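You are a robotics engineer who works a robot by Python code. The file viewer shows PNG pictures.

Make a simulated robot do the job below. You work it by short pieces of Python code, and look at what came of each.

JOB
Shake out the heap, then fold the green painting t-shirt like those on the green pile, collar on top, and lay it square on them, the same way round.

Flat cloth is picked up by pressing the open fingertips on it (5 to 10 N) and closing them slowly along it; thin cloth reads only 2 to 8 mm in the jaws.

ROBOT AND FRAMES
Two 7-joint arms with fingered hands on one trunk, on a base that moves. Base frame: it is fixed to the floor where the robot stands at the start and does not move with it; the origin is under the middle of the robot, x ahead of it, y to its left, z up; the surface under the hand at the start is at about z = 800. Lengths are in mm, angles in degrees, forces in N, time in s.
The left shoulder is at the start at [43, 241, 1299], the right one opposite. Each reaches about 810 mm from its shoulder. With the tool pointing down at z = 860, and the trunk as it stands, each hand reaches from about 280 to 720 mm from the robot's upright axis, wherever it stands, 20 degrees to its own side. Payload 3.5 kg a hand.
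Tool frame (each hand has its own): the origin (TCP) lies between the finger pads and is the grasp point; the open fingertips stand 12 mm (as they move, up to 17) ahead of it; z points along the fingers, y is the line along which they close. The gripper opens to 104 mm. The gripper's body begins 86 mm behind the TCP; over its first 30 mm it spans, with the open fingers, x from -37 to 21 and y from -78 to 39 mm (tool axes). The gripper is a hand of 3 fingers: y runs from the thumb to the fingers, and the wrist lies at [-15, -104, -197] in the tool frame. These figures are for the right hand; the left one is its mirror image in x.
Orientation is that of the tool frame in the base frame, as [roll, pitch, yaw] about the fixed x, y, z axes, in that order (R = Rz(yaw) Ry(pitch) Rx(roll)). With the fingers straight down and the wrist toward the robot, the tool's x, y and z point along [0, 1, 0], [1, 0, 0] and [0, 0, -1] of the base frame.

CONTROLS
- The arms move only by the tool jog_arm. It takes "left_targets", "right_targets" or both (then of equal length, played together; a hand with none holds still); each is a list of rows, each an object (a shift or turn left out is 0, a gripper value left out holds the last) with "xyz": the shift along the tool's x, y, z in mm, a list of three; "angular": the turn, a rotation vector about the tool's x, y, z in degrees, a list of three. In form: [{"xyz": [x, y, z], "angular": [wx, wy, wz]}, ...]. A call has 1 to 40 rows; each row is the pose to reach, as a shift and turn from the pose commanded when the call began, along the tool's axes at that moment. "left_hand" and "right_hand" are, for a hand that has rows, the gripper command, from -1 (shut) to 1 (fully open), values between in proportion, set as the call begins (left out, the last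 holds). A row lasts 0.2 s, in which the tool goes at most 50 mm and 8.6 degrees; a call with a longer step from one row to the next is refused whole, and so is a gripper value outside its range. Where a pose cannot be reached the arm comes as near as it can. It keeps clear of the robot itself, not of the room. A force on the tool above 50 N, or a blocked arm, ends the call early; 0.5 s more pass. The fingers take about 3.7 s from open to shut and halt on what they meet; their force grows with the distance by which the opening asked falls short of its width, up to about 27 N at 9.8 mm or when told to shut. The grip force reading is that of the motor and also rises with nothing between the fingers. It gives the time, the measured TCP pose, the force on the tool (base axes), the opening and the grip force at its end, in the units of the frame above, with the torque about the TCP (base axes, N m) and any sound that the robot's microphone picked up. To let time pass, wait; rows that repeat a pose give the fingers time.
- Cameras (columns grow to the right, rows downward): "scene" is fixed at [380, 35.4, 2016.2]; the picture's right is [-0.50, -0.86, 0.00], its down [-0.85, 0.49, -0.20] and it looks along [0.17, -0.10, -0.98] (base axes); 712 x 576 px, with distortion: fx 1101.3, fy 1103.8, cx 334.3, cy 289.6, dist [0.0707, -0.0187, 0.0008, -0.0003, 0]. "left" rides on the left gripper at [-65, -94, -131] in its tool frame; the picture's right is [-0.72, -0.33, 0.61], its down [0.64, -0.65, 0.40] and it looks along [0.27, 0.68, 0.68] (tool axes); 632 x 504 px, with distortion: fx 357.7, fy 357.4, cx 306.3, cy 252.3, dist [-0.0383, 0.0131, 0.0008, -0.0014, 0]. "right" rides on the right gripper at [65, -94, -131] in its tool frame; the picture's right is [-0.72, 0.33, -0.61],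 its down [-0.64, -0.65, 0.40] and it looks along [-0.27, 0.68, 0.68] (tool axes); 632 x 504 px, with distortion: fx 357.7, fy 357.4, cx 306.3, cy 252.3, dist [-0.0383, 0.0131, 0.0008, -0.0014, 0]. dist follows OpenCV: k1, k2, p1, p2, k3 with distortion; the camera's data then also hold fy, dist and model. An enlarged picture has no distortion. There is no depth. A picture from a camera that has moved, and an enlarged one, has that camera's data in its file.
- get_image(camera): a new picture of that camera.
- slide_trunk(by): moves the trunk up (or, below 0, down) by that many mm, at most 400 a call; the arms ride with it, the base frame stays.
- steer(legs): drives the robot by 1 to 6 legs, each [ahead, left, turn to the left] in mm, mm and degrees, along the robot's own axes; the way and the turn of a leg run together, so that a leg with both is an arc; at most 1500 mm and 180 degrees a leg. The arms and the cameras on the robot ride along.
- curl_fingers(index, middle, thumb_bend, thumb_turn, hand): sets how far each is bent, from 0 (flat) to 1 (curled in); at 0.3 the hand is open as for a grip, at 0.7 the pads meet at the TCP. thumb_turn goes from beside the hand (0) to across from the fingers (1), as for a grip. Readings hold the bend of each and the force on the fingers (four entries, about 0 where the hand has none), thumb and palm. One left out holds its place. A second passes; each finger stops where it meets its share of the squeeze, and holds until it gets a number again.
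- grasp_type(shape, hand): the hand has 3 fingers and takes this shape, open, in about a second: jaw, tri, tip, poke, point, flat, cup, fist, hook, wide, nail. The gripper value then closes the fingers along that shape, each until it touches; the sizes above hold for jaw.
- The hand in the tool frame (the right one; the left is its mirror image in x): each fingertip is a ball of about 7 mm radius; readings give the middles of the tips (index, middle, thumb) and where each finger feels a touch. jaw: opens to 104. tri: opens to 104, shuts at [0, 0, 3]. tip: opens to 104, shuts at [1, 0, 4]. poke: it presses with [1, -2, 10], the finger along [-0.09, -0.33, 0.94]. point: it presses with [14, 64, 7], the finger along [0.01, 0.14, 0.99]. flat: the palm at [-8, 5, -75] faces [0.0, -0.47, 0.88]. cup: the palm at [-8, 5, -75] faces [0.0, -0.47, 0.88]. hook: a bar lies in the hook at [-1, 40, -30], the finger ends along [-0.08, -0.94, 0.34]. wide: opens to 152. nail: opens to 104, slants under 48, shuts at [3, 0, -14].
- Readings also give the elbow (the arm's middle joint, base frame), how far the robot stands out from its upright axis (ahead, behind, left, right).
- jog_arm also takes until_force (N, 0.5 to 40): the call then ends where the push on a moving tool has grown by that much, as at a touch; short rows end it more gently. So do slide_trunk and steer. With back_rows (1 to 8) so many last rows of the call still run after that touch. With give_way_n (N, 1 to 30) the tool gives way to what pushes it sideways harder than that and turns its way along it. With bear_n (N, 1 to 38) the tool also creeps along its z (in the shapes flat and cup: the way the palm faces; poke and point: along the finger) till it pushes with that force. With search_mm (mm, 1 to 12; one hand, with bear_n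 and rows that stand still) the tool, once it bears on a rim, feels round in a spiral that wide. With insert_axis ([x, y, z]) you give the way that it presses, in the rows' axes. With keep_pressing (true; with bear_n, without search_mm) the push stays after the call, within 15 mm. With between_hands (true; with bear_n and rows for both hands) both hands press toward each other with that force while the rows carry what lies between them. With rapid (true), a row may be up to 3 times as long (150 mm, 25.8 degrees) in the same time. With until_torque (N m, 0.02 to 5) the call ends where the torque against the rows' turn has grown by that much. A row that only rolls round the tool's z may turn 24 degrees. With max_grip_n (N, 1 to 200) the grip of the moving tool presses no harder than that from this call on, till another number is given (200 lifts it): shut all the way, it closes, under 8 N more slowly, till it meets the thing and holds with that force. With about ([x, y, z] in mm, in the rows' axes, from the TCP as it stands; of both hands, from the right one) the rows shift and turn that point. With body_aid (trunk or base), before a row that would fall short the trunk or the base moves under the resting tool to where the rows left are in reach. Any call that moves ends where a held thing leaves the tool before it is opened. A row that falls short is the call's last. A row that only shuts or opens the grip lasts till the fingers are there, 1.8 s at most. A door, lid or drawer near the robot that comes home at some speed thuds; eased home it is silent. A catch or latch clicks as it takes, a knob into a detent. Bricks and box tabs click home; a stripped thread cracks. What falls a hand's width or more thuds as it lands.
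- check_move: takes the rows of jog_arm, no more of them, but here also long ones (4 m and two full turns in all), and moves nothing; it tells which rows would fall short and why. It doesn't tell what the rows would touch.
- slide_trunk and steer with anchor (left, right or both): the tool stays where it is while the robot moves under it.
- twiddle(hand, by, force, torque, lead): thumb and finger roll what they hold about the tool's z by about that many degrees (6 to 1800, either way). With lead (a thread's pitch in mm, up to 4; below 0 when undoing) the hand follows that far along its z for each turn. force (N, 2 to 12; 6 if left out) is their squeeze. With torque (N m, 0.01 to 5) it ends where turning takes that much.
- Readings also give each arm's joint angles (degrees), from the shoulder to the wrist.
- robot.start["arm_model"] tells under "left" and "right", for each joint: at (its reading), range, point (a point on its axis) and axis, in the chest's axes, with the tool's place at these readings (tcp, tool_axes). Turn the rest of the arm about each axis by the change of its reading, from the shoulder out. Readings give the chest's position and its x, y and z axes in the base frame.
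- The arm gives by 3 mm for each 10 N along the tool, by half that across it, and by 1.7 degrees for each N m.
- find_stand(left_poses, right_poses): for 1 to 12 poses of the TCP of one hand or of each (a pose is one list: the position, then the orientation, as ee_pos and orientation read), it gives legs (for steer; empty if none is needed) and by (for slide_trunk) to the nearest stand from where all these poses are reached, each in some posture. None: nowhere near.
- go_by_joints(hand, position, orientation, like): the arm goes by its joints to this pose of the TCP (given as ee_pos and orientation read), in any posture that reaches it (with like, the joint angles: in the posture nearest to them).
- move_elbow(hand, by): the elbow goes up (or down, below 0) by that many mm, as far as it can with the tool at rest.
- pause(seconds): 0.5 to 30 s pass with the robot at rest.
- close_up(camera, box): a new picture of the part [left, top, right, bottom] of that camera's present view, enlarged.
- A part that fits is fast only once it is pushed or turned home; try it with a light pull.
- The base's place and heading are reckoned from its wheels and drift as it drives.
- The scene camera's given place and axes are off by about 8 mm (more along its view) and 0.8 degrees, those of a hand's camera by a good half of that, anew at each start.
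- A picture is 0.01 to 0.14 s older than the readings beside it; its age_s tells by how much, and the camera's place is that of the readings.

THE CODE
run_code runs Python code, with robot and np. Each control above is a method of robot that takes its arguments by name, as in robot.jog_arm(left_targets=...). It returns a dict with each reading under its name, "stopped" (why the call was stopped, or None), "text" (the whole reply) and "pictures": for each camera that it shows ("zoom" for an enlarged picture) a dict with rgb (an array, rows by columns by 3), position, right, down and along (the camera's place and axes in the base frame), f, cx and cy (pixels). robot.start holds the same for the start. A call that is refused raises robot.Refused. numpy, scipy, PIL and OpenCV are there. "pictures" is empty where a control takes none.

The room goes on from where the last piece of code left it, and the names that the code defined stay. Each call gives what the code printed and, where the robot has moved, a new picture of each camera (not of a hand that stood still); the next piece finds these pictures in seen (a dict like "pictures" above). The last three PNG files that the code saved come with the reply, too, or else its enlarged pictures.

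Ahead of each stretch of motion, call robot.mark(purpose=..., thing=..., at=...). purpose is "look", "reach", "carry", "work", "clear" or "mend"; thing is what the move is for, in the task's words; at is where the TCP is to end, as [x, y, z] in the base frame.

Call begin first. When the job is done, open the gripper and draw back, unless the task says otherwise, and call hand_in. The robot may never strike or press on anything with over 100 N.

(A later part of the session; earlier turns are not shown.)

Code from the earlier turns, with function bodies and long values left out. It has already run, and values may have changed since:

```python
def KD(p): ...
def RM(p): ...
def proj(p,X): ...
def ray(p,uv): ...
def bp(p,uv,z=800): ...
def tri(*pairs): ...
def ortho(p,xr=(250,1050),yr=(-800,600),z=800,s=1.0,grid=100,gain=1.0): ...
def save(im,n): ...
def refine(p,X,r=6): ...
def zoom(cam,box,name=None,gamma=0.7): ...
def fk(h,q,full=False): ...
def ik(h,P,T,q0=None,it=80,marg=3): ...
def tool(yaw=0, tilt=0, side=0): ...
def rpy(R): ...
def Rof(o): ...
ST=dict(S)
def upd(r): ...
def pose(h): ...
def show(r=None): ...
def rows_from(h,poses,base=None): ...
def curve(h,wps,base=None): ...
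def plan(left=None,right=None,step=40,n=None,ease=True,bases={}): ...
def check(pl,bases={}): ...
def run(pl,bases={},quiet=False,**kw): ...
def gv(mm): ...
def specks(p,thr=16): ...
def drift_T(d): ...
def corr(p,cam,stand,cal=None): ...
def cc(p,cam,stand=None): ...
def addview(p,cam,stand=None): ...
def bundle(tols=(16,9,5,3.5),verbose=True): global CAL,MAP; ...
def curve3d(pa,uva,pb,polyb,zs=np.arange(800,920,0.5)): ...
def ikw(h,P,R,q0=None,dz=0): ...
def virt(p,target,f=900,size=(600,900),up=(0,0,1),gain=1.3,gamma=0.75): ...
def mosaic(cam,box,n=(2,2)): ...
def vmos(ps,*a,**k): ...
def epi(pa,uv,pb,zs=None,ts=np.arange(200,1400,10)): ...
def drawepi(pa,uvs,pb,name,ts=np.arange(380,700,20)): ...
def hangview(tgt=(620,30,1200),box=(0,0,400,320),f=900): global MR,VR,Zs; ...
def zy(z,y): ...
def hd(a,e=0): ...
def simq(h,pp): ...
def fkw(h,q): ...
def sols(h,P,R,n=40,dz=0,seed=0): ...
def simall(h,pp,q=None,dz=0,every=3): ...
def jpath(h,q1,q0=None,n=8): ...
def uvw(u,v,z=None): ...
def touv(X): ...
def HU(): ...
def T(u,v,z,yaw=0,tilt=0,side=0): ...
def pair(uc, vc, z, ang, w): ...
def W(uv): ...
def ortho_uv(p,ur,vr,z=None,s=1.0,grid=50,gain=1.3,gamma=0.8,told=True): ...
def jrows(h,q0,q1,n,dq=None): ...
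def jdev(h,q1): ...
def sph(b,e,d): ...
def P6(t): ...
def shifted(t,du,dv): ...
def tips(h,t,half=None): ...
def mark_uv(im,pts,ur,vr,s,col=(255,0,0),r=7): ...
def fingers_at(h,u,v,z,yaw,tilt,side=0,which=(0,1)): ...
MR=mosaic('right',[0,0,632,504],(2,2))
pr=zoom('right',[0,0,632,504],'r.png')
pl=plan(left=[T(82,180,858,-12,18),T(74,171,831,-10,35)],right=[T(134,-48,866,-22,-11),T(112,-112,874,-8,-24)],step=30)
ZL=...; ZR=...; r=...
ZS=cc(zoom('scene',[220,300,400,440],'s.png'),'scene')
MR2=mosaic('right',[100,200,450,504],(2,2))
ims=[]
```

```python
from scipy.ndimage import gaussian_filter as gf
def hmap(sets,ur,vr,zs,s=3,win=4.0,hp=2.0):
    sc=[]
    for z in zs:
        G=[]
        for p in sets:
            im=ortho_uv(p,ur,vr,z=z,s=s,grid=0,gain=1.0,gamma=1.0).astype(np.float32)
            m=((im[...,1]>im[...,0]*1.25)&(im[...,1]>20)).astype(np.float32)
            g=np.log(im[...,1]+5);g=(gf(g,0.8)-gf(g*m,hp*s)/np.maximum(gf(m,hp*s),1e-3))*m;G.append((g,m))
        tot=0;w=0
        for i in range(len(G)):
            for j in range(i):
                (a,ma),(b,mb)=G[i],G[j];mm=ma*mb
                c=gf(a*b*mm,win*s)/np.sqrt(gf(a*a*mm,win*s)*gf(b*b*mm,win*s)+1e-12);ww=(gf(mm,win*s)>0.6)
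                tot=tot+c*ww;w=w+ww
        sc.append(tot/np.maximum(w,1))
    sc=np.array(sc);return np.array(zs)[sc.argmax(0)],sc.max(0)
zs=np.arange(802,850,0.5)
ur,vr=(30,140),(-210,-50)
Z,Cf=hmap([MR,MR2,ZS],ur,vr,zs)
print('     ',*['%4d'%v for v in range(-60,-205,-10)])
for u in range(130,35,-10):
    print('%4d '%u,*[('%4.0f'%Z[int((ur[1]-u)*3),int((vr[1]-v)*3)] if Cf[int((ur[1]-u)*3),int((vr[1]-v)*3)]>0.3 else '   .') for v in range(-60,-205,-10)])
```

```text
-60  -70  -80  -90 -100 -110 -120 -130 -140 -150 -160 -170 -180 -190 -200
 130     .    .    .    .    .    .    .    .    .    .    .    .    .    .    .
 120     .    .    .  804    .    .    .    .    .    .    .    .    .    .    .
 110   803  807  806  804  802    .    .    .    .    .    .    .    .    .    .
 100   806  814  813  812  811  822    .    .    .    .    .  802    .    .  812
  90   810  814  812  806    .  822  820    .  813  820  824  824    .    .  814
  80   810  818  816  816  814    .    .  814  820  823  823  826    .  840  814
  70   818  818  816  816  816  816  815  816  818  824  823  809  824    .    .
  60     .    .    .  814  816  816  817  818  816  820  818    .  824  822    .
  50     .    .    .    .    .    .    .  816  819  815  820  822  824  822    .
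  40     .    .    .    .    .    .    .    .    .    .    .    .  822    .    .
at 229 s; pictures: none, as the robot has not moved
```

```python
robot.mark(purpose='reach',thing='near side of the green t-shirt (hem corner and sleeve cuff)',at=list(uvw(93,-163,822)))
plr=plan(right=[T(98,-158,858,58,-4),T(93,-163,840,72,0),T(93,-163,822.5,72,0)],step=36)
n=len(plr['right'])
pll=plan(left=[T(82,170,829.2,-10,35),T(101,168,829,-10,35)],n=n)
pl={**plr,**pll}
simall('right',pl['right']+[T(120,-160,850,76,0),T(170,-150,875,82,0),T(225,-135,868,90,0),T(257,-127,842,94,0)],every=2)
r=check(pl)
if 'every row' in r['text']:
    r=run(pl,right_hand=gv(44))
    print(touv(tips('left',pose('left'))).round(1),touv(tips('right',pose('right'))).round(1))
    ZR=cc(zoom('right',[200,180,480,430],'r.png'),'right');ZL=cc(zoom('left',[200,200,480,430],'l.png'),'left')
```

```text
0 [72, 12, -89, 110, 52, -96, 100] 0.2 [597, -308, 1087]
   2 [73, 16, -92, 115, 49, -90, 91] 0.0 [601, -329, 1094]
   4 [74, 20, -94, 119, 45, -84, 82] 0.0 [602, -351, 1100]
   6 [75, 25, -97, 123, 42, -77, 72] 0.0 [600, -372, 1104]
   8 [76, 29, -99, 125, 40, -69, 62] 0.0 [598, -393, 1109]
   10 [77, 32, -102, 126, 38, -60, 52] 0.0 [595, -411, 1116]
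   12 [78, 36, -107, 126, 39, -48, 39] 0.1 [591, -429, 1124]
   14 [77, 36, -110, 121, 39, -40, 32] 0.0 [587, -431, 1115]
   16 [97, 28, -118, 106, 83, -26, -3] 0.4 [617, -389, 1200]
   18 [84, 16, -103, 69, 116, -44, -56] 0.1 [616, -324, 1139]
every row is in reach
left fingertips at the last pose, as now bent (base frame): [[520.0, 257.0, 840.0], [520.0, 274.0, 840.0], [477.0, 262.0, 812.0]]
right fingertips at the last pose, as now bent (base frame): [[548.0, -32.0, 819.0], [565.0, -34.0, 819.0], [546.0, -97.0, 821.0]]
right at [549.7 -64.1 822.6] err [0.2 0.4 0.1] rot err 0.2 F [-0.1, -0.2, 0.0] open 43.8 grip 0.1 q [76.8, 35.8, -109.6, 120.9, 39.6, -39.5, 31.6]
left at [497.1 262.6 828.6] err [ 0.3  0.2 -0.4] rot err 0.3 F [0.1, 1.2, -1.2] open 36.4 grip 0.1 q [37.7, 79.4, -105.8, 126.1, -69.2, -62.5, 129.2]
t 232.9 stopped None []
[[123.4 158.4 839.3]
 [126.2 174.7 839.6]
 [ 82.  172.  811.6]] [[  96.2 -133.1  818.5]
 [ 113.  -138.4  817.7]
 [  83.7 -190.8  819.5]]
at 233 s; pictures: scene, right, left, r.png, l.png
```

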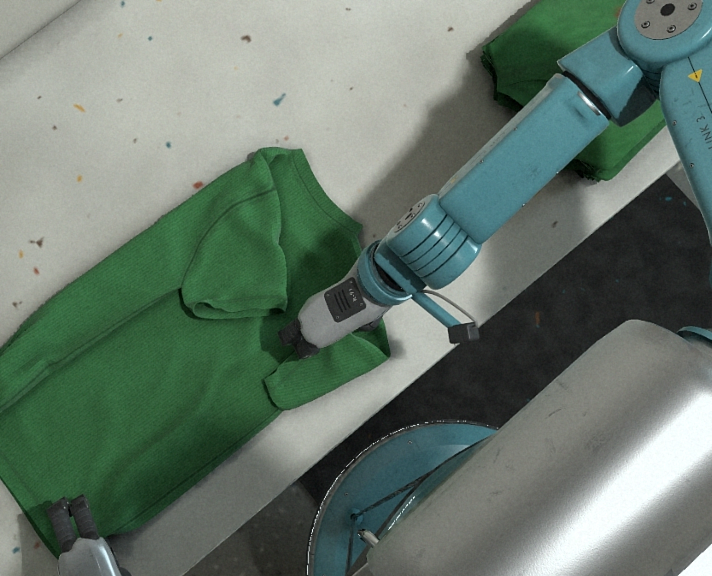

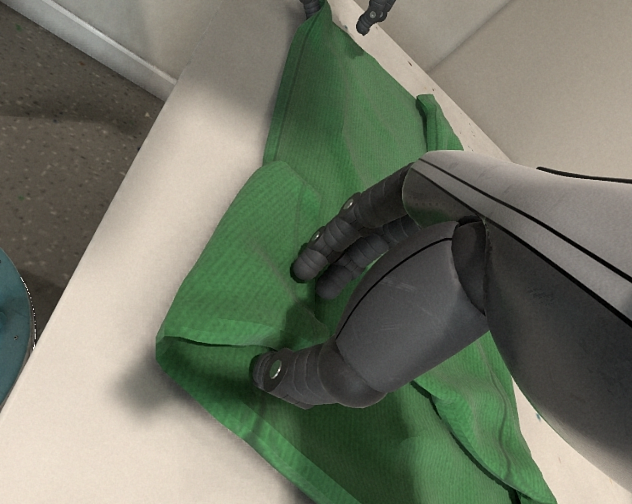

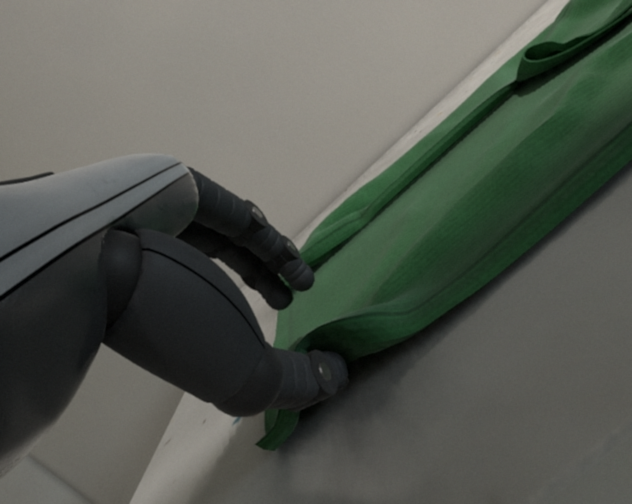

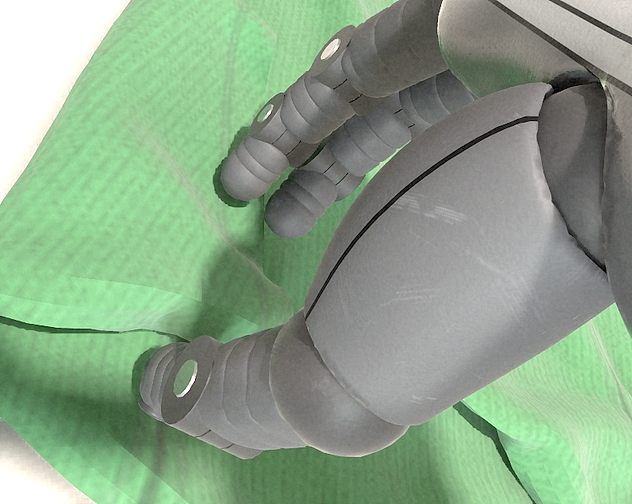

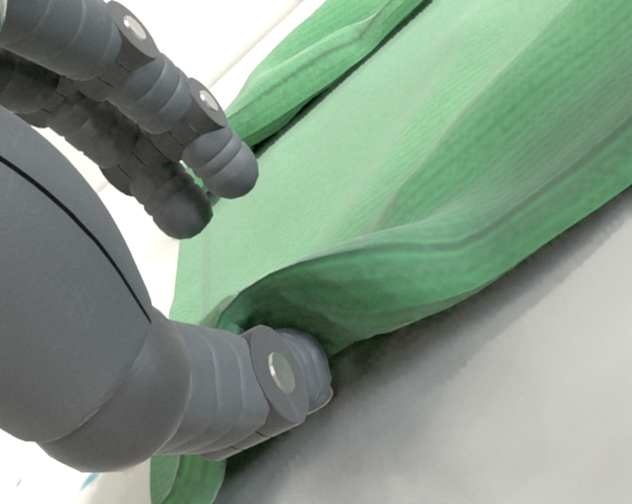

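```python
robot.mark(purpose='work',thing='fold the near side of the green t-shirt in',at=list(uvw(180,170,848)))
r=upd(robot.jog_arm(left_targets=[{}]*8,right_targets=[{}]*8,left_hand=-1,right_hand=-1))
show()
pl=plan(left=[T(118,168,850,-9,16)],right=[T(112,-161,846,75,0)],step=18)
r=check(pl)
if 'every row' in r['text']:
    r=run(pl)
    ZR=cc(zoom('right',[150,180,480,430],'r.png'),'right');ZL=cc(zoom('left',[200,200,480,430],'l.png'),'left')
```

```text
left [497.0, 262.5, 828.7] [145.0, -0.1, 90.8] F [0.0, 0.8, -1.0] open 0.0 grip 26.6 q [37.7, 79.4, -105.8, 126.1, -69.3, -62.5, 129.2] elb [219.0, 445.0, 1139.0]
right [549.7, -64.5, 822.8] [-180.0, -0.2, 172.5] F [-0.3, -0.3, -0.1] open 0.0 grip 26.7 q [76.8, 35.9, -109.6, 121.0, 39.6, -39.5, 31.7] elb [587.0, -431.0, 1115.0]
t 237.0 stopped None base [217.4, -94.3, 10.4] chest [259.8, -88.7, 1215.8] [-310.0, 444.0]
every row is in reach
left fingertips at the last pose, as now bent (base frame): [[519.0, 258.0, 848.0], [516.0, 276.0, 846.0], [508.0, 264.0, 845.0]]
right fingertips at the last pose, as now bent (base frame): [[561.0, -54.0, 842.0], [581.0, -57.0, 840.0], [569.0, -57.0, 844.0]]
left at [513.8 264.7 850.4] err [ 0.3 -0.8  0.4] rot err 0.5 F [0.0, 0.4, -0.6] open 0.0 grip 27.2 q [49.8, 86.1, -97.6, 136.9, -23.7, -45.9, 100.0]
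right at [567.8 -59.  846. ] err [-0.1  0.1  0. ] rot err 0.1 F [-0.3, -0.6, -0.3] open 0.0 grip 26.7 q [83.5, 34.9, -110.8, 119.5, 49.8, -36.8, 24.9]
t 239.3 stopped None []
at 240 s; pictures: scene, right, left, r.png, l.png
```

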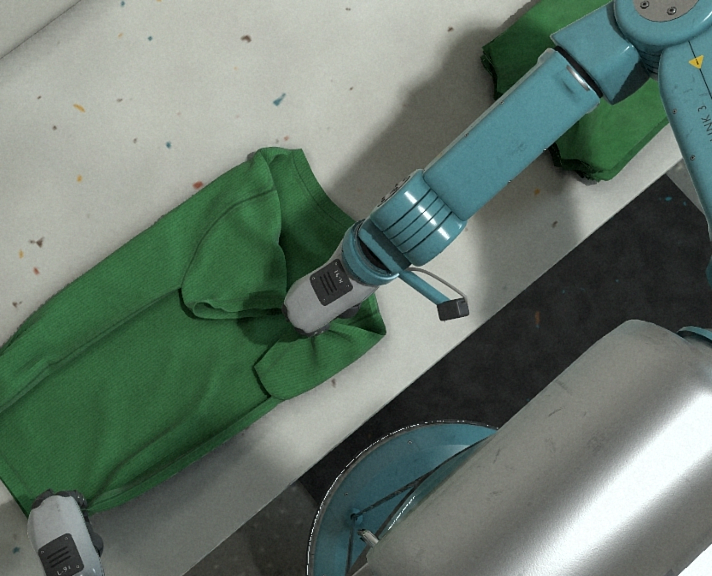

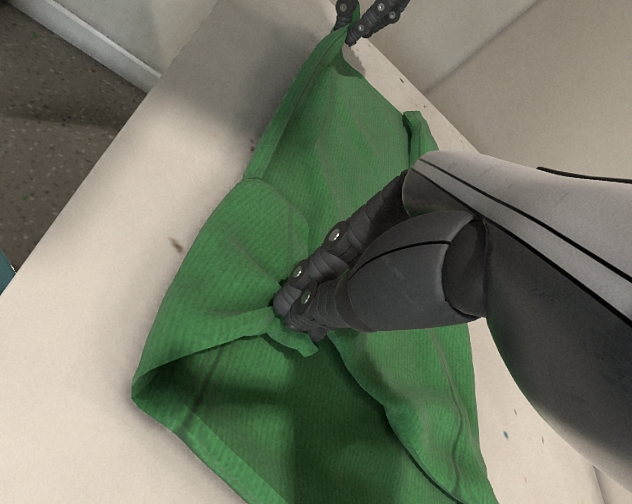

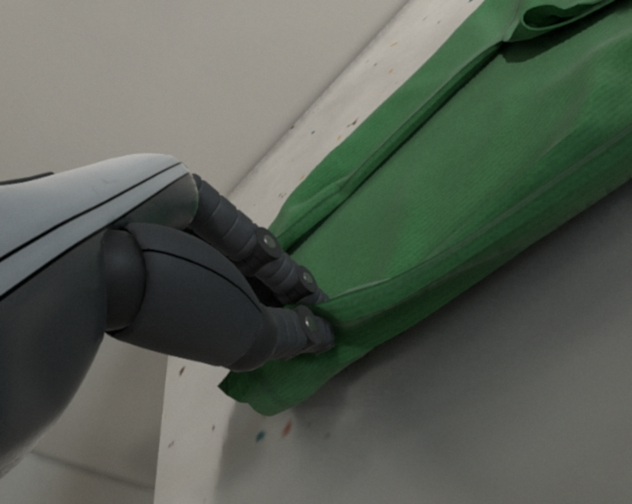

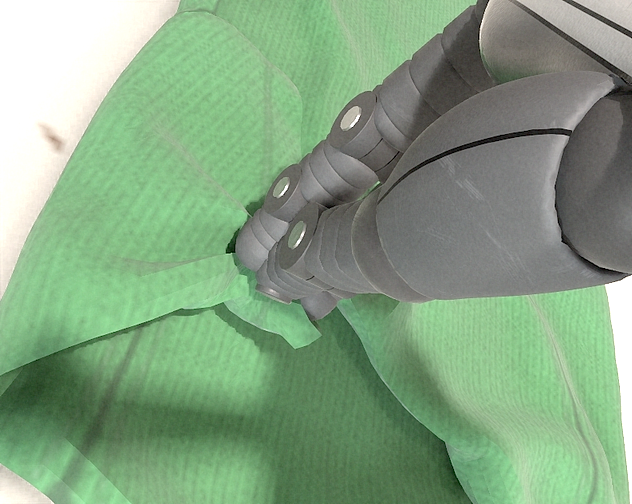

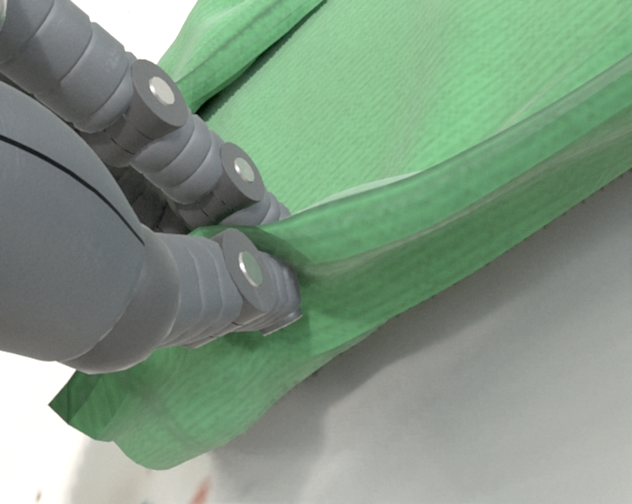

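```python
pl=plan(left=[T(148,168,867,-7,-14),T(174,168,858,-4,-44)],right=[T(172,-150,872,81,0),T(238,-132,858,88,0)],step=26)
r=check(pl)
if 'every row' in r['text']:
    r=run(pl)
    MS=mosaic('scene',[0,60,440,576],(2,2)); save(ortho_uv(MS,(0,400),(-330,270),z=815,s=1.8),'o.png')
    MR=mosaic('right',[0,0,632,504],(2,2)); save(ortho_uv(MR,(0,400),(-330,270),z=815,s=1.8),'r_o.png')
```

```text
every row is in reach
left fingertips at the last pose, as now bent (base frame): [[569.0, 270.0, 853.0], [564.0, 287.0, 854.0], [561.0, 275.0, 860.0]]
right fingertips at the last pose, as now bent (base frame): [[679.0, -4.0, 854.0], [699.0, -2.0, 852.0], [687.0, -5.0, 856.0]]
left at [568.  276.4 858.5] err [-0.6  0.7  0.5] rot err 0.3 F [-1.1, -0.2, 1.9] open 0.0 grip 27.3 q [79.6, 54.2, -92.3, 93.3, 82.7, -79.9, 36.3]
right at [685.8  -7.3 857.9] err [-0.6  0.2 -0.1] rot err 0.2 F [-0.5, -0.9, -0.4] open 0.0 grip 26.8 q [86.8, 20.7, -105.8, 81.9, 107.1, -37.9, -39.5]
t 243.0 stopped None []
at 243 s; pictures: scene, right, left, o.png, r_o.png
```

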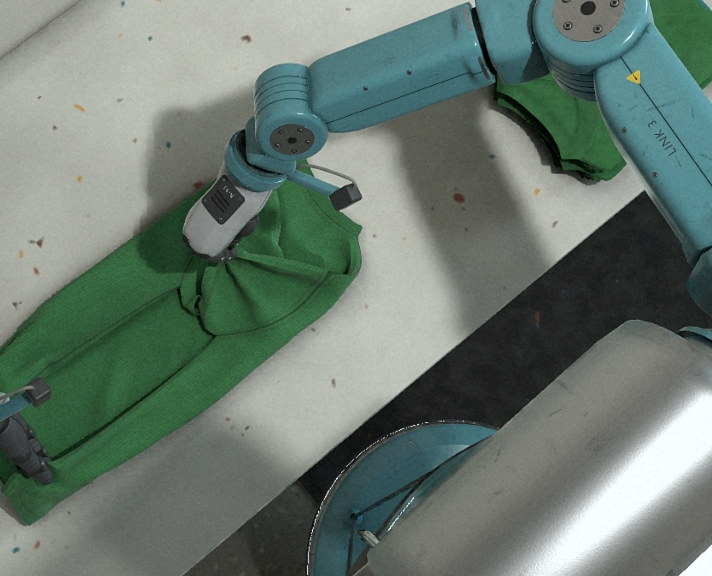

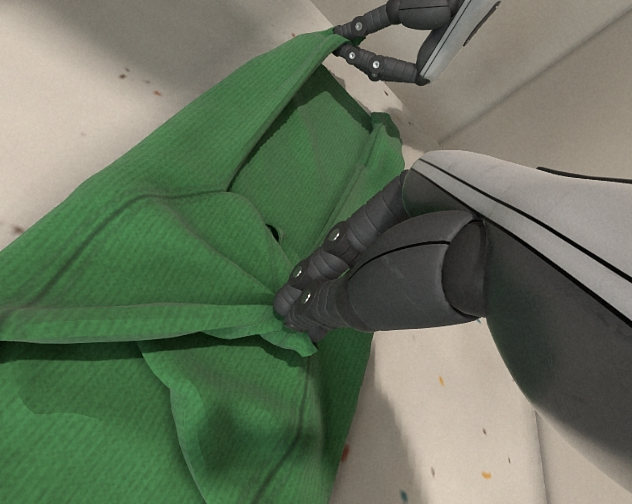

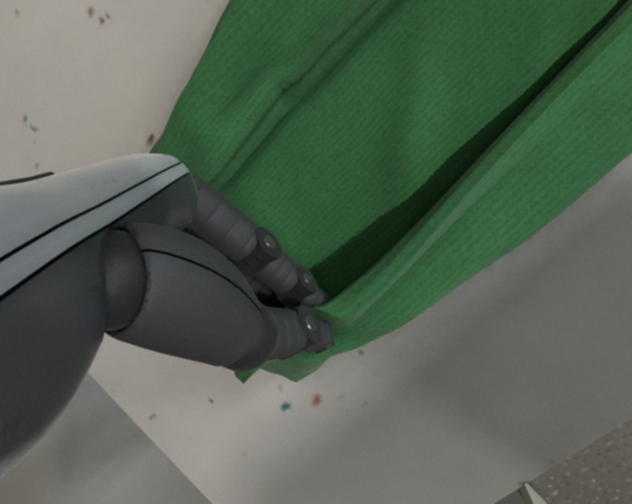

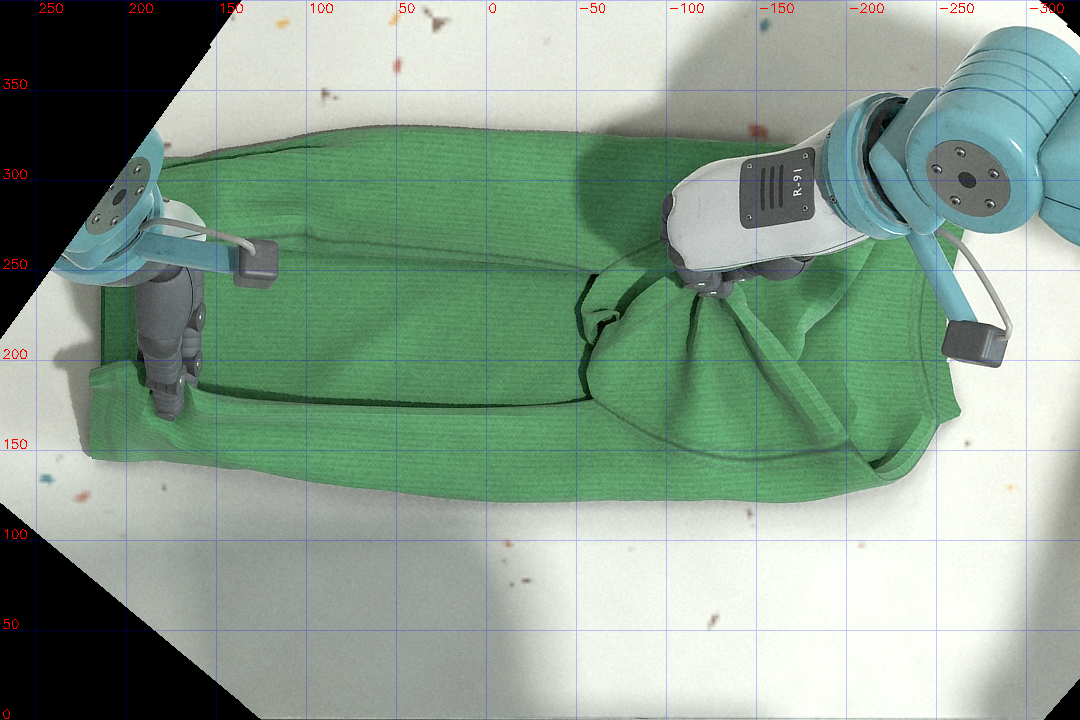

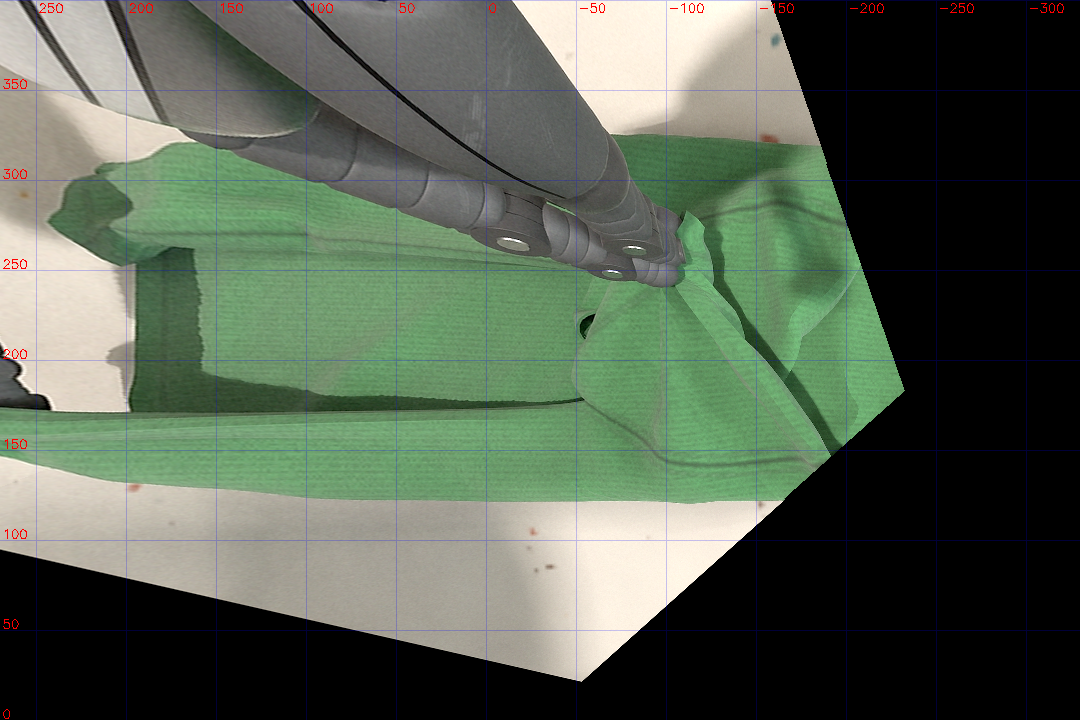

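```python
pl=plan(left=[T(177,168,843,-3,-55)],right=[T(254,-133,851,90,0),T(262,-134,840,92,0)],step=14)
r=check(pl)
if 'every row' in r['text']:
    r=run(pl)
    MS=mosaic('scene',[0,60,440,576],(2,2)); save(ortho_uv(MS,(0,400),(-330,270),z=815,s=1.8),'o.png')
```

```text
every row is in reach
left fingertips at the last pose, as now bent (base frame): [[572.0, 269.0, 837.0], [567.0, 287.0, 839.0], [565.0, 274.0, 846.0]]
right fingertips at the last pose, as now bent (base frame): [[703.0, -2.0, 836.0], [723.0, 1.0, 834.0], [711.0, -2.0, 838.0]]
left at [571.4 276.1 841.9] err [-0.1 -0.2 -1.1] rot err 0.3 F [-1.4, -0.6, 2.6] open 0.0 grip 26.5 q [77.7, 45.0, -92.8, 76.2, 89.5, -86.7, 28.5]
right at [710.9  -4.7 840.2] err [0.5 0.4 0.2] rot err 0.4 F [-0.2, -0.6, -0.3] open 0.0 grip 27.5 q [81.9, 16.9, -100.7, 69.6, 111.9, -44.3, -54.0]
t 244.6 stopped None []
at 245 s; pictures: scene, right, left, o.png
```

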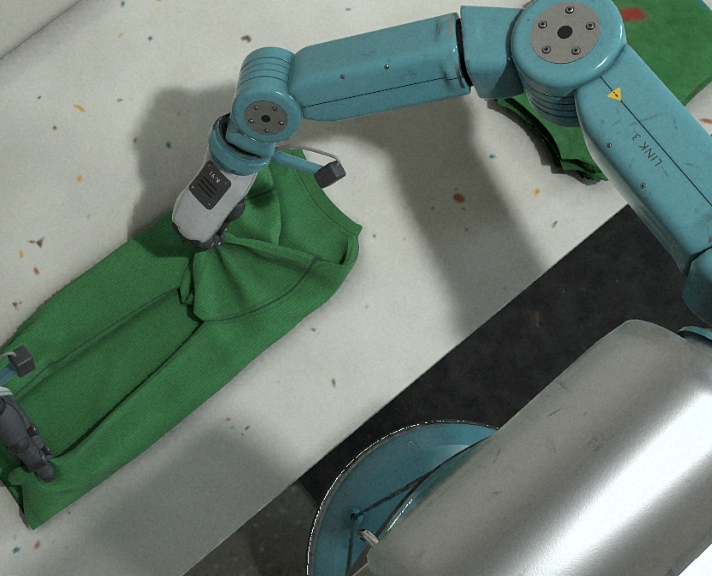

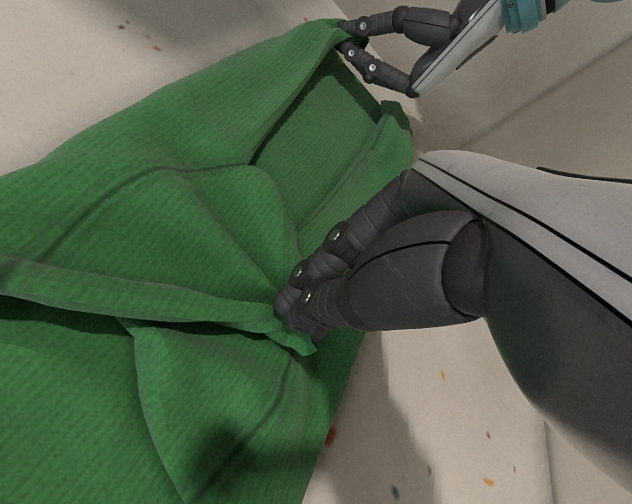

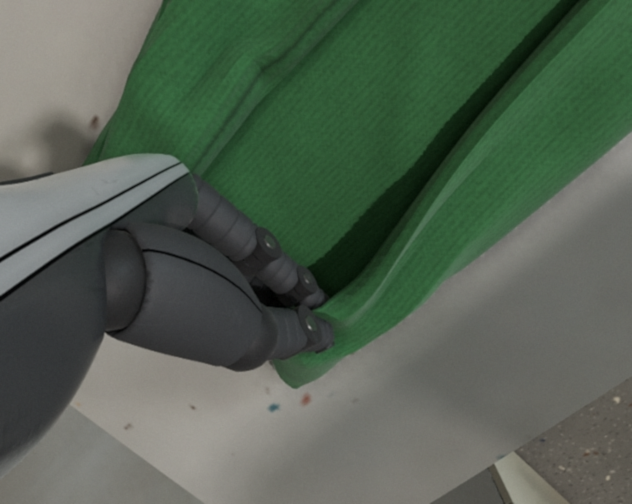

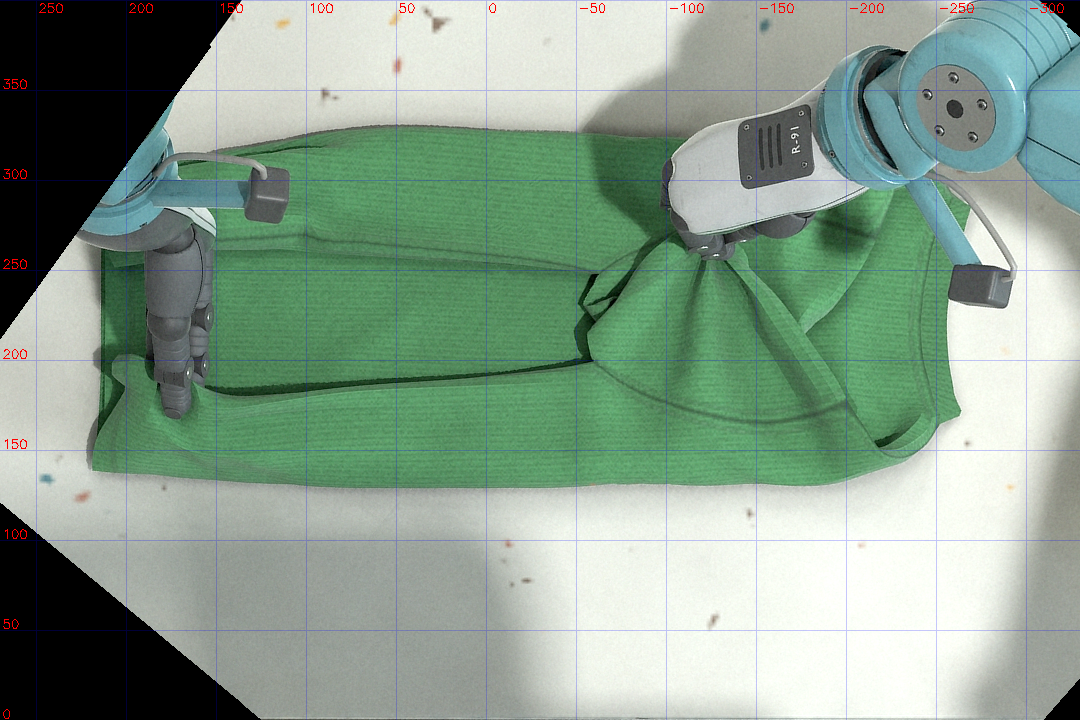

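```python
robot.mark(purpose='clear',thing='near side of the green t-shirt',at=list(uvw(250,185,895)))
pl=plan(left=[T(184,168,840,-3,-56)],right=[T(263,-134,835,92,0)],n=2)
pl={h:p+[p[-1]]*4 for h,p in pl.items()}
r=run(pl,left_hand=gv(18),right_hand=gv(46))
pl=plan(left=[T(212,168,846,-3,-54),T(240,175,870,-12,-42),T(262,190,900,-35,-22)],right=[T(263,-134,862,92,0),T(250,-115,890,91,-2),T(215,-50,905,88,-4)],step=30)
r=check(pl)
if 'every row' in r['text']:
    r=run(pl,left_hand=gv(30))
    MS=mosaic('scene',[0,60,440,576],(2,2)); save(ortho_uv(MS,(0,400),(-330,270),z=815,s=1.8),'o.png')
```

```text
left at [579.  277.3 841.1] err [ 0.6 -0.3  1.1] rot err 0.4 F [-1.1, -0.2, 2.2] open 19.6 grip 0.0 q [77.7, 42.8, -92.6, 72.0, 90.1, -87.8, 27.0]
right at [711.6  -5.1 835.1] err [ 0.2 -0.2  0.1] rot err 0.2 F [0.0, -0.4, -0.2] open 44.8 grip 0.1 q [80.9, 16.6, -100.1, 68.3, 112.5, -44.7, -55.4]
t 246.2 stopped None []
every row is in reach
left fingertips at the last pose, as now bent (base frame): [[661.0, 302.0, 890.0], [669.0, 318.0, 890.0], [636.0, 320.0, 904.0]]
right fingertips at the last pose, as now bent (base frame): [[638.0, 98.0, 899.0], [655.0, 100.0, 899.0], [653.0, 39.0, 904.0]]
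left at [651.2 313.6 899.9] err [ 0.2  0.1 -0.1] rot err 0.3 F [-1.4, -0.3, 0.8] open 30.8 grip 0.1 q [82.5, 57.2, -86.9, 90.2, 82.4, -66.1, -1.5]
right at [648.9  69.5 904.8] err [ 0.1  0.6 -0.2] rot err 0.2 F [0.1, -0.4, -0.4] open 45.1 grip 0.1 q [95.2, 6.9, -108.2, 80.7, 103.4, -40.3, -21.5]
t 248.7 stopped None []
at 249 s; pictures: scene, right, left, o.png
```

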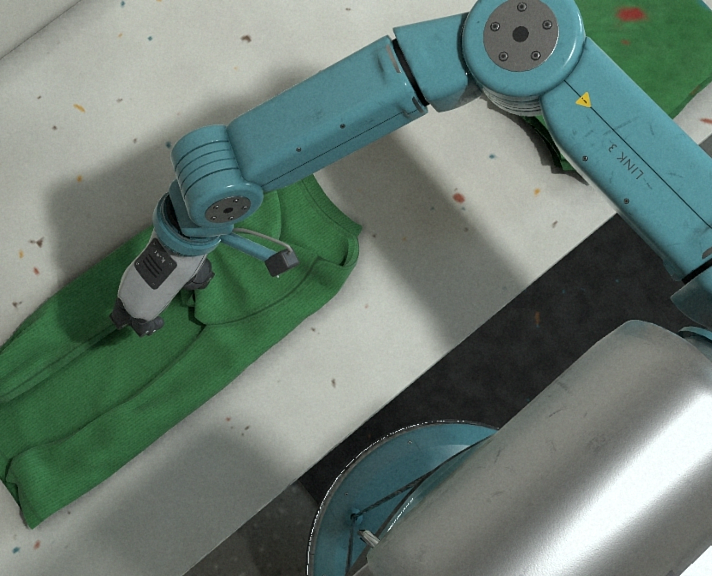

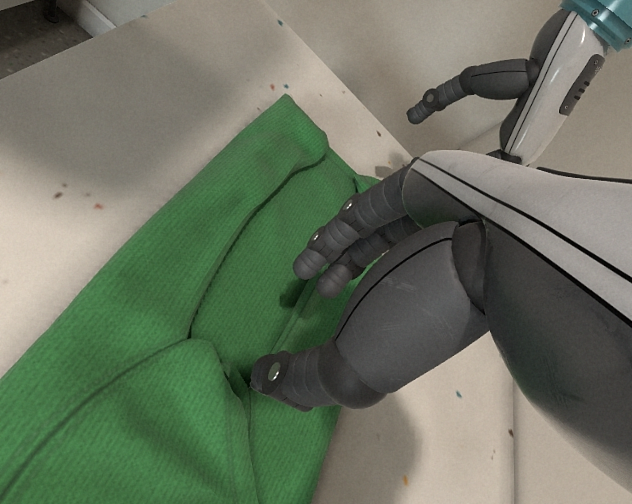

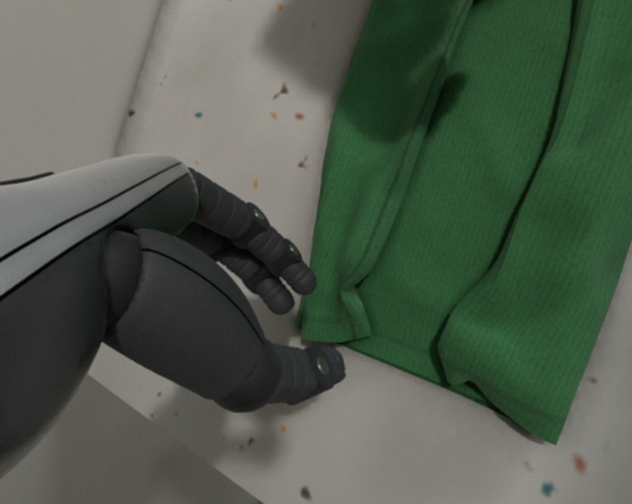

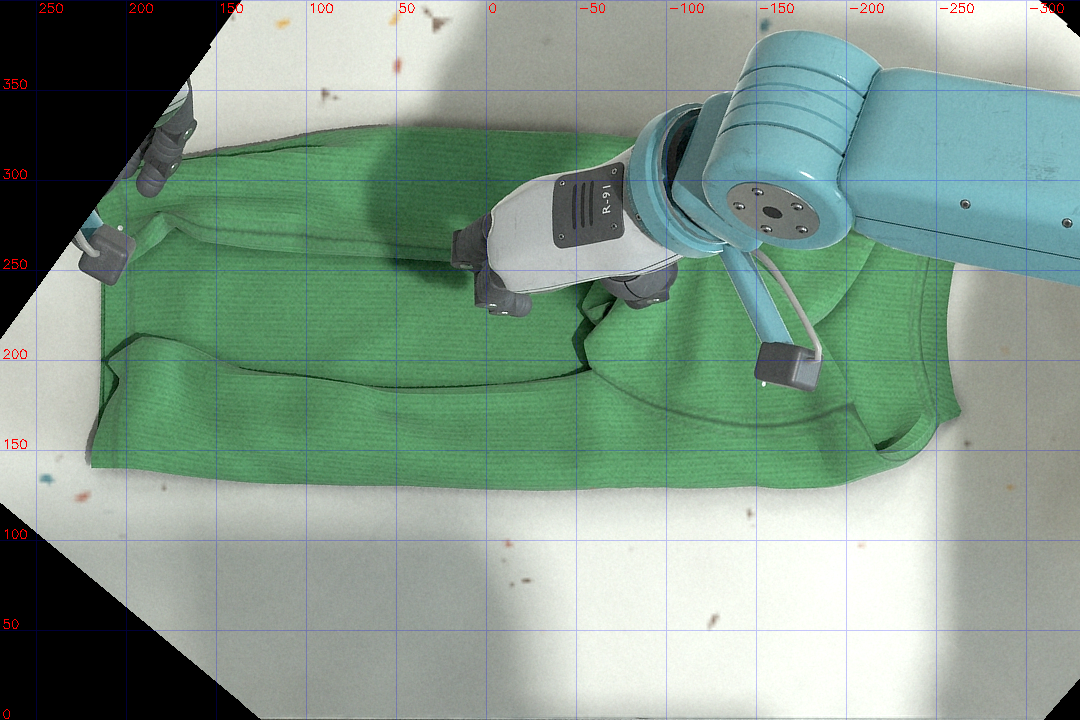

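```python
def simb(h,pp,du=0,dv=0,dz=0,q=None,every=1):
    off=uvw(du,dv,0)-uvw(0,0,0)
    q=ST[h+'_joint angles'] if q is None else q;out=[]
    for i,p in enumerate(pp):
        o=ikw(h,p[0]-off,p[1],q0=q,dz=dz);q=o[0];out.append(o)
        if every and (i%every==0 or i==len(pp)-1): print('  ',i,touv(p[0]).round(0).astype(int).tolist(),o[0].astype(int).tolist(),o[1],'elb',touv(o[2]+off).astype(int).tolist(),'wr',touv(o[3]+off).astype(int).tolist())
    return out
Rp=[T(170,120,890,88,-6),T(153,200,816,90,-8),T(153,170,880,90,-2),T(153,60,930,90,12),T(152,-80,920,90,25),T(152,-215,850,90,36),T(152,-150,900,90,0),T(152,-35,830,90,-38)]
Lp=[T(290,200,880,-70,0),T(297,198,816,-90,8),T(297,168,880,-90,0),T(297,60,930,-90,-22),T(296,-80,920,-90,-42),T(296,-215,850,-90,-55),T(296,-150,900,-90,-10),T(296,-35,830,-90,35)]
for du,dv,dz in ((60,0,0),(60,-20,0),(60,-20,-60),(75,-10,0)):
    print(du,dv,dz);simb('right',Rp,du,dv,dz);print();simb('left',Lp,du,dv,dz)
print([k for k in ST.keys()]);print(ST.get('stands out'))
```

```text
60 0 0
   0 [170, 120, 890] [75, -20, -90, 66, 69, -57, -2] 4.0 elb [137, -244, 1112] wr [181, 30, 1095]
   1 [153, 200, 816] [54, -20, -82, 61, 48, -51, -9] 78.6 elb [87, -245, 1030] wr [161, 23, 1004]
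   2 [153, 170, 880] [64, -20, -83, 67, 58, -55, -5] 35.5 elb [115, -245, 1068] wr [169, 28, 1069]
   3 [153, 60, 930] [63, 2, -78, 98, 58, -54, -1] 0.1 elb [137, -356, 1051] wr [168, -82, 1100]
   4 [152, -80, 920] [55, 35, -75, 119, 74, -36, -22] 0.1 elb [82, -524, 1041] wr [166, -257, 1054]
   5 [152, -215, 850] [31, 53, -60, 107, 128, -40, -92] 0.1 elb [-23, -600, 1035] wr [166, -415, 947]
   6 [152, -150, 900] [68, 36, -83, 122, 69, -57, -7] 0.0 elb [112, -529, 1091] wr [166, -254, 1096]
   7 [152, -35, 830] [73, -15, -97, 73, 68, -84, 0] 0.1 elb [140, -271, 1093] wr [167, 3, 1049]

   0 [290, 200, 880] [69, 68, -80, 90, 114, -53, -64] 0.3 elb [9, 375, 1155] wr [267, 303, 1076]
   1 [297, 198, 816] [63, 54, -77, 61, 128, -69, -101] 0.1 elb [54, 332, 1106] wr [312, 328, 996]
   2 [297, 168, 880] [73, 59, -81, 81, 117, -66, -80] 0.1 elb [51, 349, 1145] wr [311, 272, 1076]
   3 [297, 60, 930] [89, 43, -90, 96, 93, -73, -38] 0.1 elb [124, 288, 1179] wr [312, 82, 1151]
   4 [296, -80, 920] [92, 7, -98, 75, 86, -85, -21] 0.3 elb [186, 112, 1183] wr [310, -133, 1136]
   5 [296, -215, 850] [77, -20, -91, 44, 64, -88, -24] 44.1 elb [140, -24, 1119] wr [278, -263, 1066]
   6 [296, -150, 900] [72, 14, -72, 82, 77, -72, -29] 0.2 elb [159, 152, 1093] wr [311, -81, 1111]
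   7 [296, -35, 830] [42, 32, -47, 67, 122, -65, -94] 0.3 elb [53, 246, 1005] wr [311, 164, 931]
60 -20 0
   0 [170, 120, 890] [74, -20, -90, 67, 68, -54, -1] 18.0 elb [136, -265, 1108] wr [177, 11, 1091]
   1 [153, 200, 816] [54, -20, -83, 61, 47, -49, -8] 95.2 elb [85, -265, 1028] wr [160, 2, 999]
   2 [153, 170, 880] [63, -20, -82, 67, 55, -53, -5] 51.9 elb [111, -265, 1062] wr [169, 8, 1064]
   3 [153, 60, 930] [63, -2, -78, 94, 58, -55, -2] 0.4 elb [134, -356, 1050] wr [167, -83, 1100]
   4 [152, -80, 920] [54, 31, -75, 117, 71, -38, -19] 0.1 elb [86, -525, 1032] wr [166, -258, 1054]
   5 [152, -215, 850] [32, 50, -61, 108, 125, -38, -89] 0.1 elb [-15, -611, 1027] wr [167, -415, 947]
   6 [152, -150, 900] [69, 32, -84, 121, 68, -57, -4] 0.0 elb [123, -530, 1089] wr [166, -254, 1096]
   7 [152, -35, 830] [73, -19, -98, 67, 69, -83, -1] 0.3 elb [133, -269, 1098] wr [166, 4, 1049]

   0 [290, 200, 880] [69, 69, -79, 87, 116, -55, -68] 0.1 elb [6, 358, 1156] wr [268, 303, 1076]
   1 [297, 198, 816] [63, 54, -76, 57, 129, -72, -104] 0.5 elb [54, 313, 1107] wr [311, 329, 996]
   2 [297, 168, 880] [73, 60, -80, 79, 118, -68, -83] 0.1 elb [47, 332, 1145] wr [311, 272, 1076]
   3 [297, 60, 930] [88, 45, -89, 96, 93, -74, -41] 0.1 elb [115, 280, 1178] wr [311, 82, 1151]
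   4 [296, -80, 920] [91, 10, -97, 78, 84, -86, -21] 0.3 elb [184, 111, 1181] wr [310, -134, 1136]
   5 [296, -215, 850] [76, -20, -90, 42, 63, -90, -26] 32.8 elb [140, -44, 1117] wr [285, -277, 1062]
   6 [296, -150, 900] [70, 17, -70, 84, 76, -74, -30] 0.5 elb [153, 149, 1088] wr [310, -81, 1112]
   7 [296, -35, 830] [41, 33, -45, 66, 122, -68, -96] 0.2 elb [49, 233, 1006] wr [310, 163, 931]
60 -20 -60
   0 [170, 120, 890] [85, -20, -90, 70, 76, -56, 3] 16.4 elb [151, -265, 1097] wr [178, 13, 1091]
   1 [153, 200, 816] [63, -20, -84, 65, 54, -53, -2] 93.1 elb [111, -265, 1003] wr [172, 8, 995]
   2 [153, 170, 880] [71, -20, -81, 71, 61, -56, 0] 49.4 elb [131, -266, 1039] wr [171, 10, 1065]
   3 [153, 60, 930] [71, -3, -76, 98, 63, -58, 4] 0.3 elb [156, -353, 1030] wr [167, -83, 1100]
   4 [152, -80, 920] [60, 31, -71, 122, 72, -43, -10] 0.1 elb [106, -525, 996] wr [166, -258, 1054]
   5 [152, -215, 850] [37, 55, -61, 117, 121, -36, -76] 0.1 elb [-8, -628, 993] wr [167, -415, 947]
   6 [152, -150, 900] [75, 32, -79, 124, 75, -62, -1] 0.1 elb [136, -530, 1058] wr [166, -254, 1096]
   7 [152, -35, 830] [81, -18, -95, 73, 76, -87, 2] 0.2 elb [149, -274, 1077] wr [166, 4, 1049]

   0 [290, 200, 880] [76, 72, -78, 91, 116, -61, -62] 0.1 elb [-1, 365, 1117] wr [268, 303, 1076]
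   1 [297, 198, 816] [69, 60, -77, 67, 129, -74, -97] 0.2 elb [43, 332, 1076] wr [311, 329, 996]
   2 [297, 168, 880] [79, 63, -79, 83, 119, -73, -77] 0.1 elb [42, 341, 1109] wr [312, 272, 1076]
   3 [297, 60, 930] [94, 46, -86, 97, 98, -80, -39] 0.0 elb [116, 282, 1143] wr [311, 82, 1151]
   4 [296, -80, 920] [98, 11, -95, 80, 90, -90, -21] 0.2 elb [185, 115, 1156] wr [310, -134, 1136]
   5 [296, -215, 850] [84, -20, -90, 45, 70, -95, -25] 26.5 elb [150, -44, 1091] wr [291, -284, 1058]
   6 [296, -150, 900] [77, 18, -70, 87, 82, -78, -26] 0.3 elb [166, 152, 1062] wr [310, -81, 1111]
   7 [296, -35, 830] [44, 39, -45, 78, 123, -66, -86] 0.1 elb [50, 258, 966] wr [310, 163, 931]
75 -10 0
   0 [170, 120, 890] [74, -20, -90, 69, 66, -57, 2] 9.6 elb [150, -255, 1106] wr [180, 22, 1093]
   1 [153, 200, 816] [52, -20, -83, 63, 46, -51, -7] 86.1 elb [96, -255, 1024] wr [164, 15, 1000]
   2 [153, 170, 880] [61, -20, -82, 69, 53, -55, -3] 42.8 elb [122, -255, 1057] wr [171, 20, 1067]
   3 [153, 60, 930] [61, 0, -77, 99, 55, -57, 0] 0.0 elb [144, -355, 1040] wr [167, -82, 1100]
   4 [152, -80, 920] [52, 33, -74, 121, 68, -38, -18] 0.1 elb [91, -526, 1028] wr [166, -257, 1054]
   5 [152, -215, 850] [30, 53, -62, 110, 126, -36, -91] 0.3 elb [-11, -611, 1035] wr [167, -415, 948]
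   6 [152, -150, 900] [67, 34, -84, 125, 66, -58, -3] 0.1 elb [130, -531, 1086] wr [166, -254, 1096]
   7 [152, -35, 830] [72, -17, -97, 73, 67, -85, 2] 0.2 elb [151, -272, 1090] wr [166, 3, 1049]

   0 [290, 200, 880] [69, 72, -80, 92, 115, -53, -65] 0.0 elb [10, 373, 1160] wr [268, 303, 1076]
   1 [297, 198, 816] [62, 57, -78, 65, 129, -68, -102] 0.0 elb [57, 334, 1111] wr [311, 328, 996]
   2 [297, 168, 880] [72, 62, -81, 84, 118, -65, -80] 0.1 elb [53, 349, 1149] wr [312, 272, 1076]
   3 [297, 60, 930] [88, 46, -90, 100, 92, -73, -37] 0.1 elb [128, 292, 1178] wr [311, 82, 1151]
   4 [296, -80, 920] [92, 10, -97, 81, 84, -86, -17] 0.3 elb [200, 118, 1181] wr [311, -134, 1136]
   5 [296, -215, 850] [76, -20, -90, 45, 63, -91, -23] 33.5 elb [154, -34, 1114] wr [286, -274, 1062]
   6 [296, -150, 900] [69, 17, -71, 87, 75, -74, -27] 0.4 elb [166, 157, 1085] wr [310, -81, 1112]
   7 [296, -35, 830] [39, 35, -46, 72, 122, -65, -94] 0.2 elb [55, 250, 1003] wr [310, 164, 931]
['stopped', 'text', 'time_s', 'left_ee_pos', 'left_orientation', 'left_ft_force', 'left_torque', 'left_opening', 'left_finger_force', 'left_shape', 'left_bend', 'left_finger forces', 'left_fingertips', 'left_joint angles', 'left_elbow', 'right_ee_pos', 'right_orientation', 'right_ft_force', 'right_torque', 'right_opening', 'right_finger_force', 'right_shape', 'right_bend', 'right_finger forces', 'right_fingertips', 'right_joint angles', 'right_elbow', 'trunk travel left (down, up)', 'robot x, y, heading', 'stands out', 'chest position', 'chest axes', 'pictures', 'arm_model', "left joints allow a turn about the tool's z of", 'left_mean force', 'right_mean force', "right joints allow a turn about the tool's z of", 'left hand out of reach, approached as far as the arm can']
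[570.0, 240.0, 540.0, 320.0]
at 249 s; pictures: none, as the robot has not moved
```

```python
ML=mosaic('left',[260,120,632,504],(2,2))
a=ortho_uv(ML,(110,350),(100,250),z=812,s=3.5,grid=20,gain=1.8);b=ortho_uv(MS,(110,350),(100,250),z=812,s=3.5,grid=20,gain=1.6)
save(np.hstack([a,b]),'o.png')
ur,vr=(110,350),(100,250)
Z,Cf=hmap([ML,MS],ur,vr,np.arange(802,845,0.5))
print('     ',*['%4d'%v for v in range(220,105,-10)])
for u in range(330,120,-10):
    print('%4d '%u,*[('%4.0f'%Z[int((ur[1]-u)*3),int((vr[1]-v)*3)] if Cf[int((ur[1]-u)*3),int((vr[1]-v)*3)]>0.35 else '   .') for v in range(220,105,-10)])
```

```text
220  210  200  190  180  170  160  150  140  130  120  110
 330     .    .    .    .    .    .    .    .    .    .    .    .
 320     .    .    .    .    .    .    .    .    .    .    .    .
 310     .    .    .    .    .    .    .    .  826    .  827    .
 300     .    .    .    .    .    .  826  824  826    .    .    .
 290     .    .    .    .    .  820  822  820  818  815  814  812
 280     .    .    .  818  820    .    .  824  819  816  816  814
 270     .    .    .    .    .  822  829  826  821  816  814  808
 260     .    .    .  834  841  813    .  813    .  810  804  804
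 250     .    .  816  844  819  818  815  814  813  812  811  810
 240     .    .  812  818  817  816  816  814  812  812  812  810
 230     .    .  812  814  812  814  814  813  812  812  812  810
 220     .    .  812  811  812  814  813  812  812  811  811  810
 210     .  811  814  824  821  818  814  811  811  810  810  810
 200     .    .  824  828  827  821  818  819  813  812  812  813
 190     .  814  816  831  830  821  820  822  812  812  815  818
 180     .  818  820  830  830  821  820  822  823  824  824  824
 170     .  821  826  828  826  823  821  822  824  824  824  824
 160     .  822  824  824  824  823  822  822  825  826  826  827
 150     .  818  822  822  821  822  822  822  821  826  826  826
 140     .    .    .    .    .  802  802  819  803    .    .    .
 130     .    .    .    .    .    .    .    .    .    .    .    .
at 249 s; pictures: o.png
```

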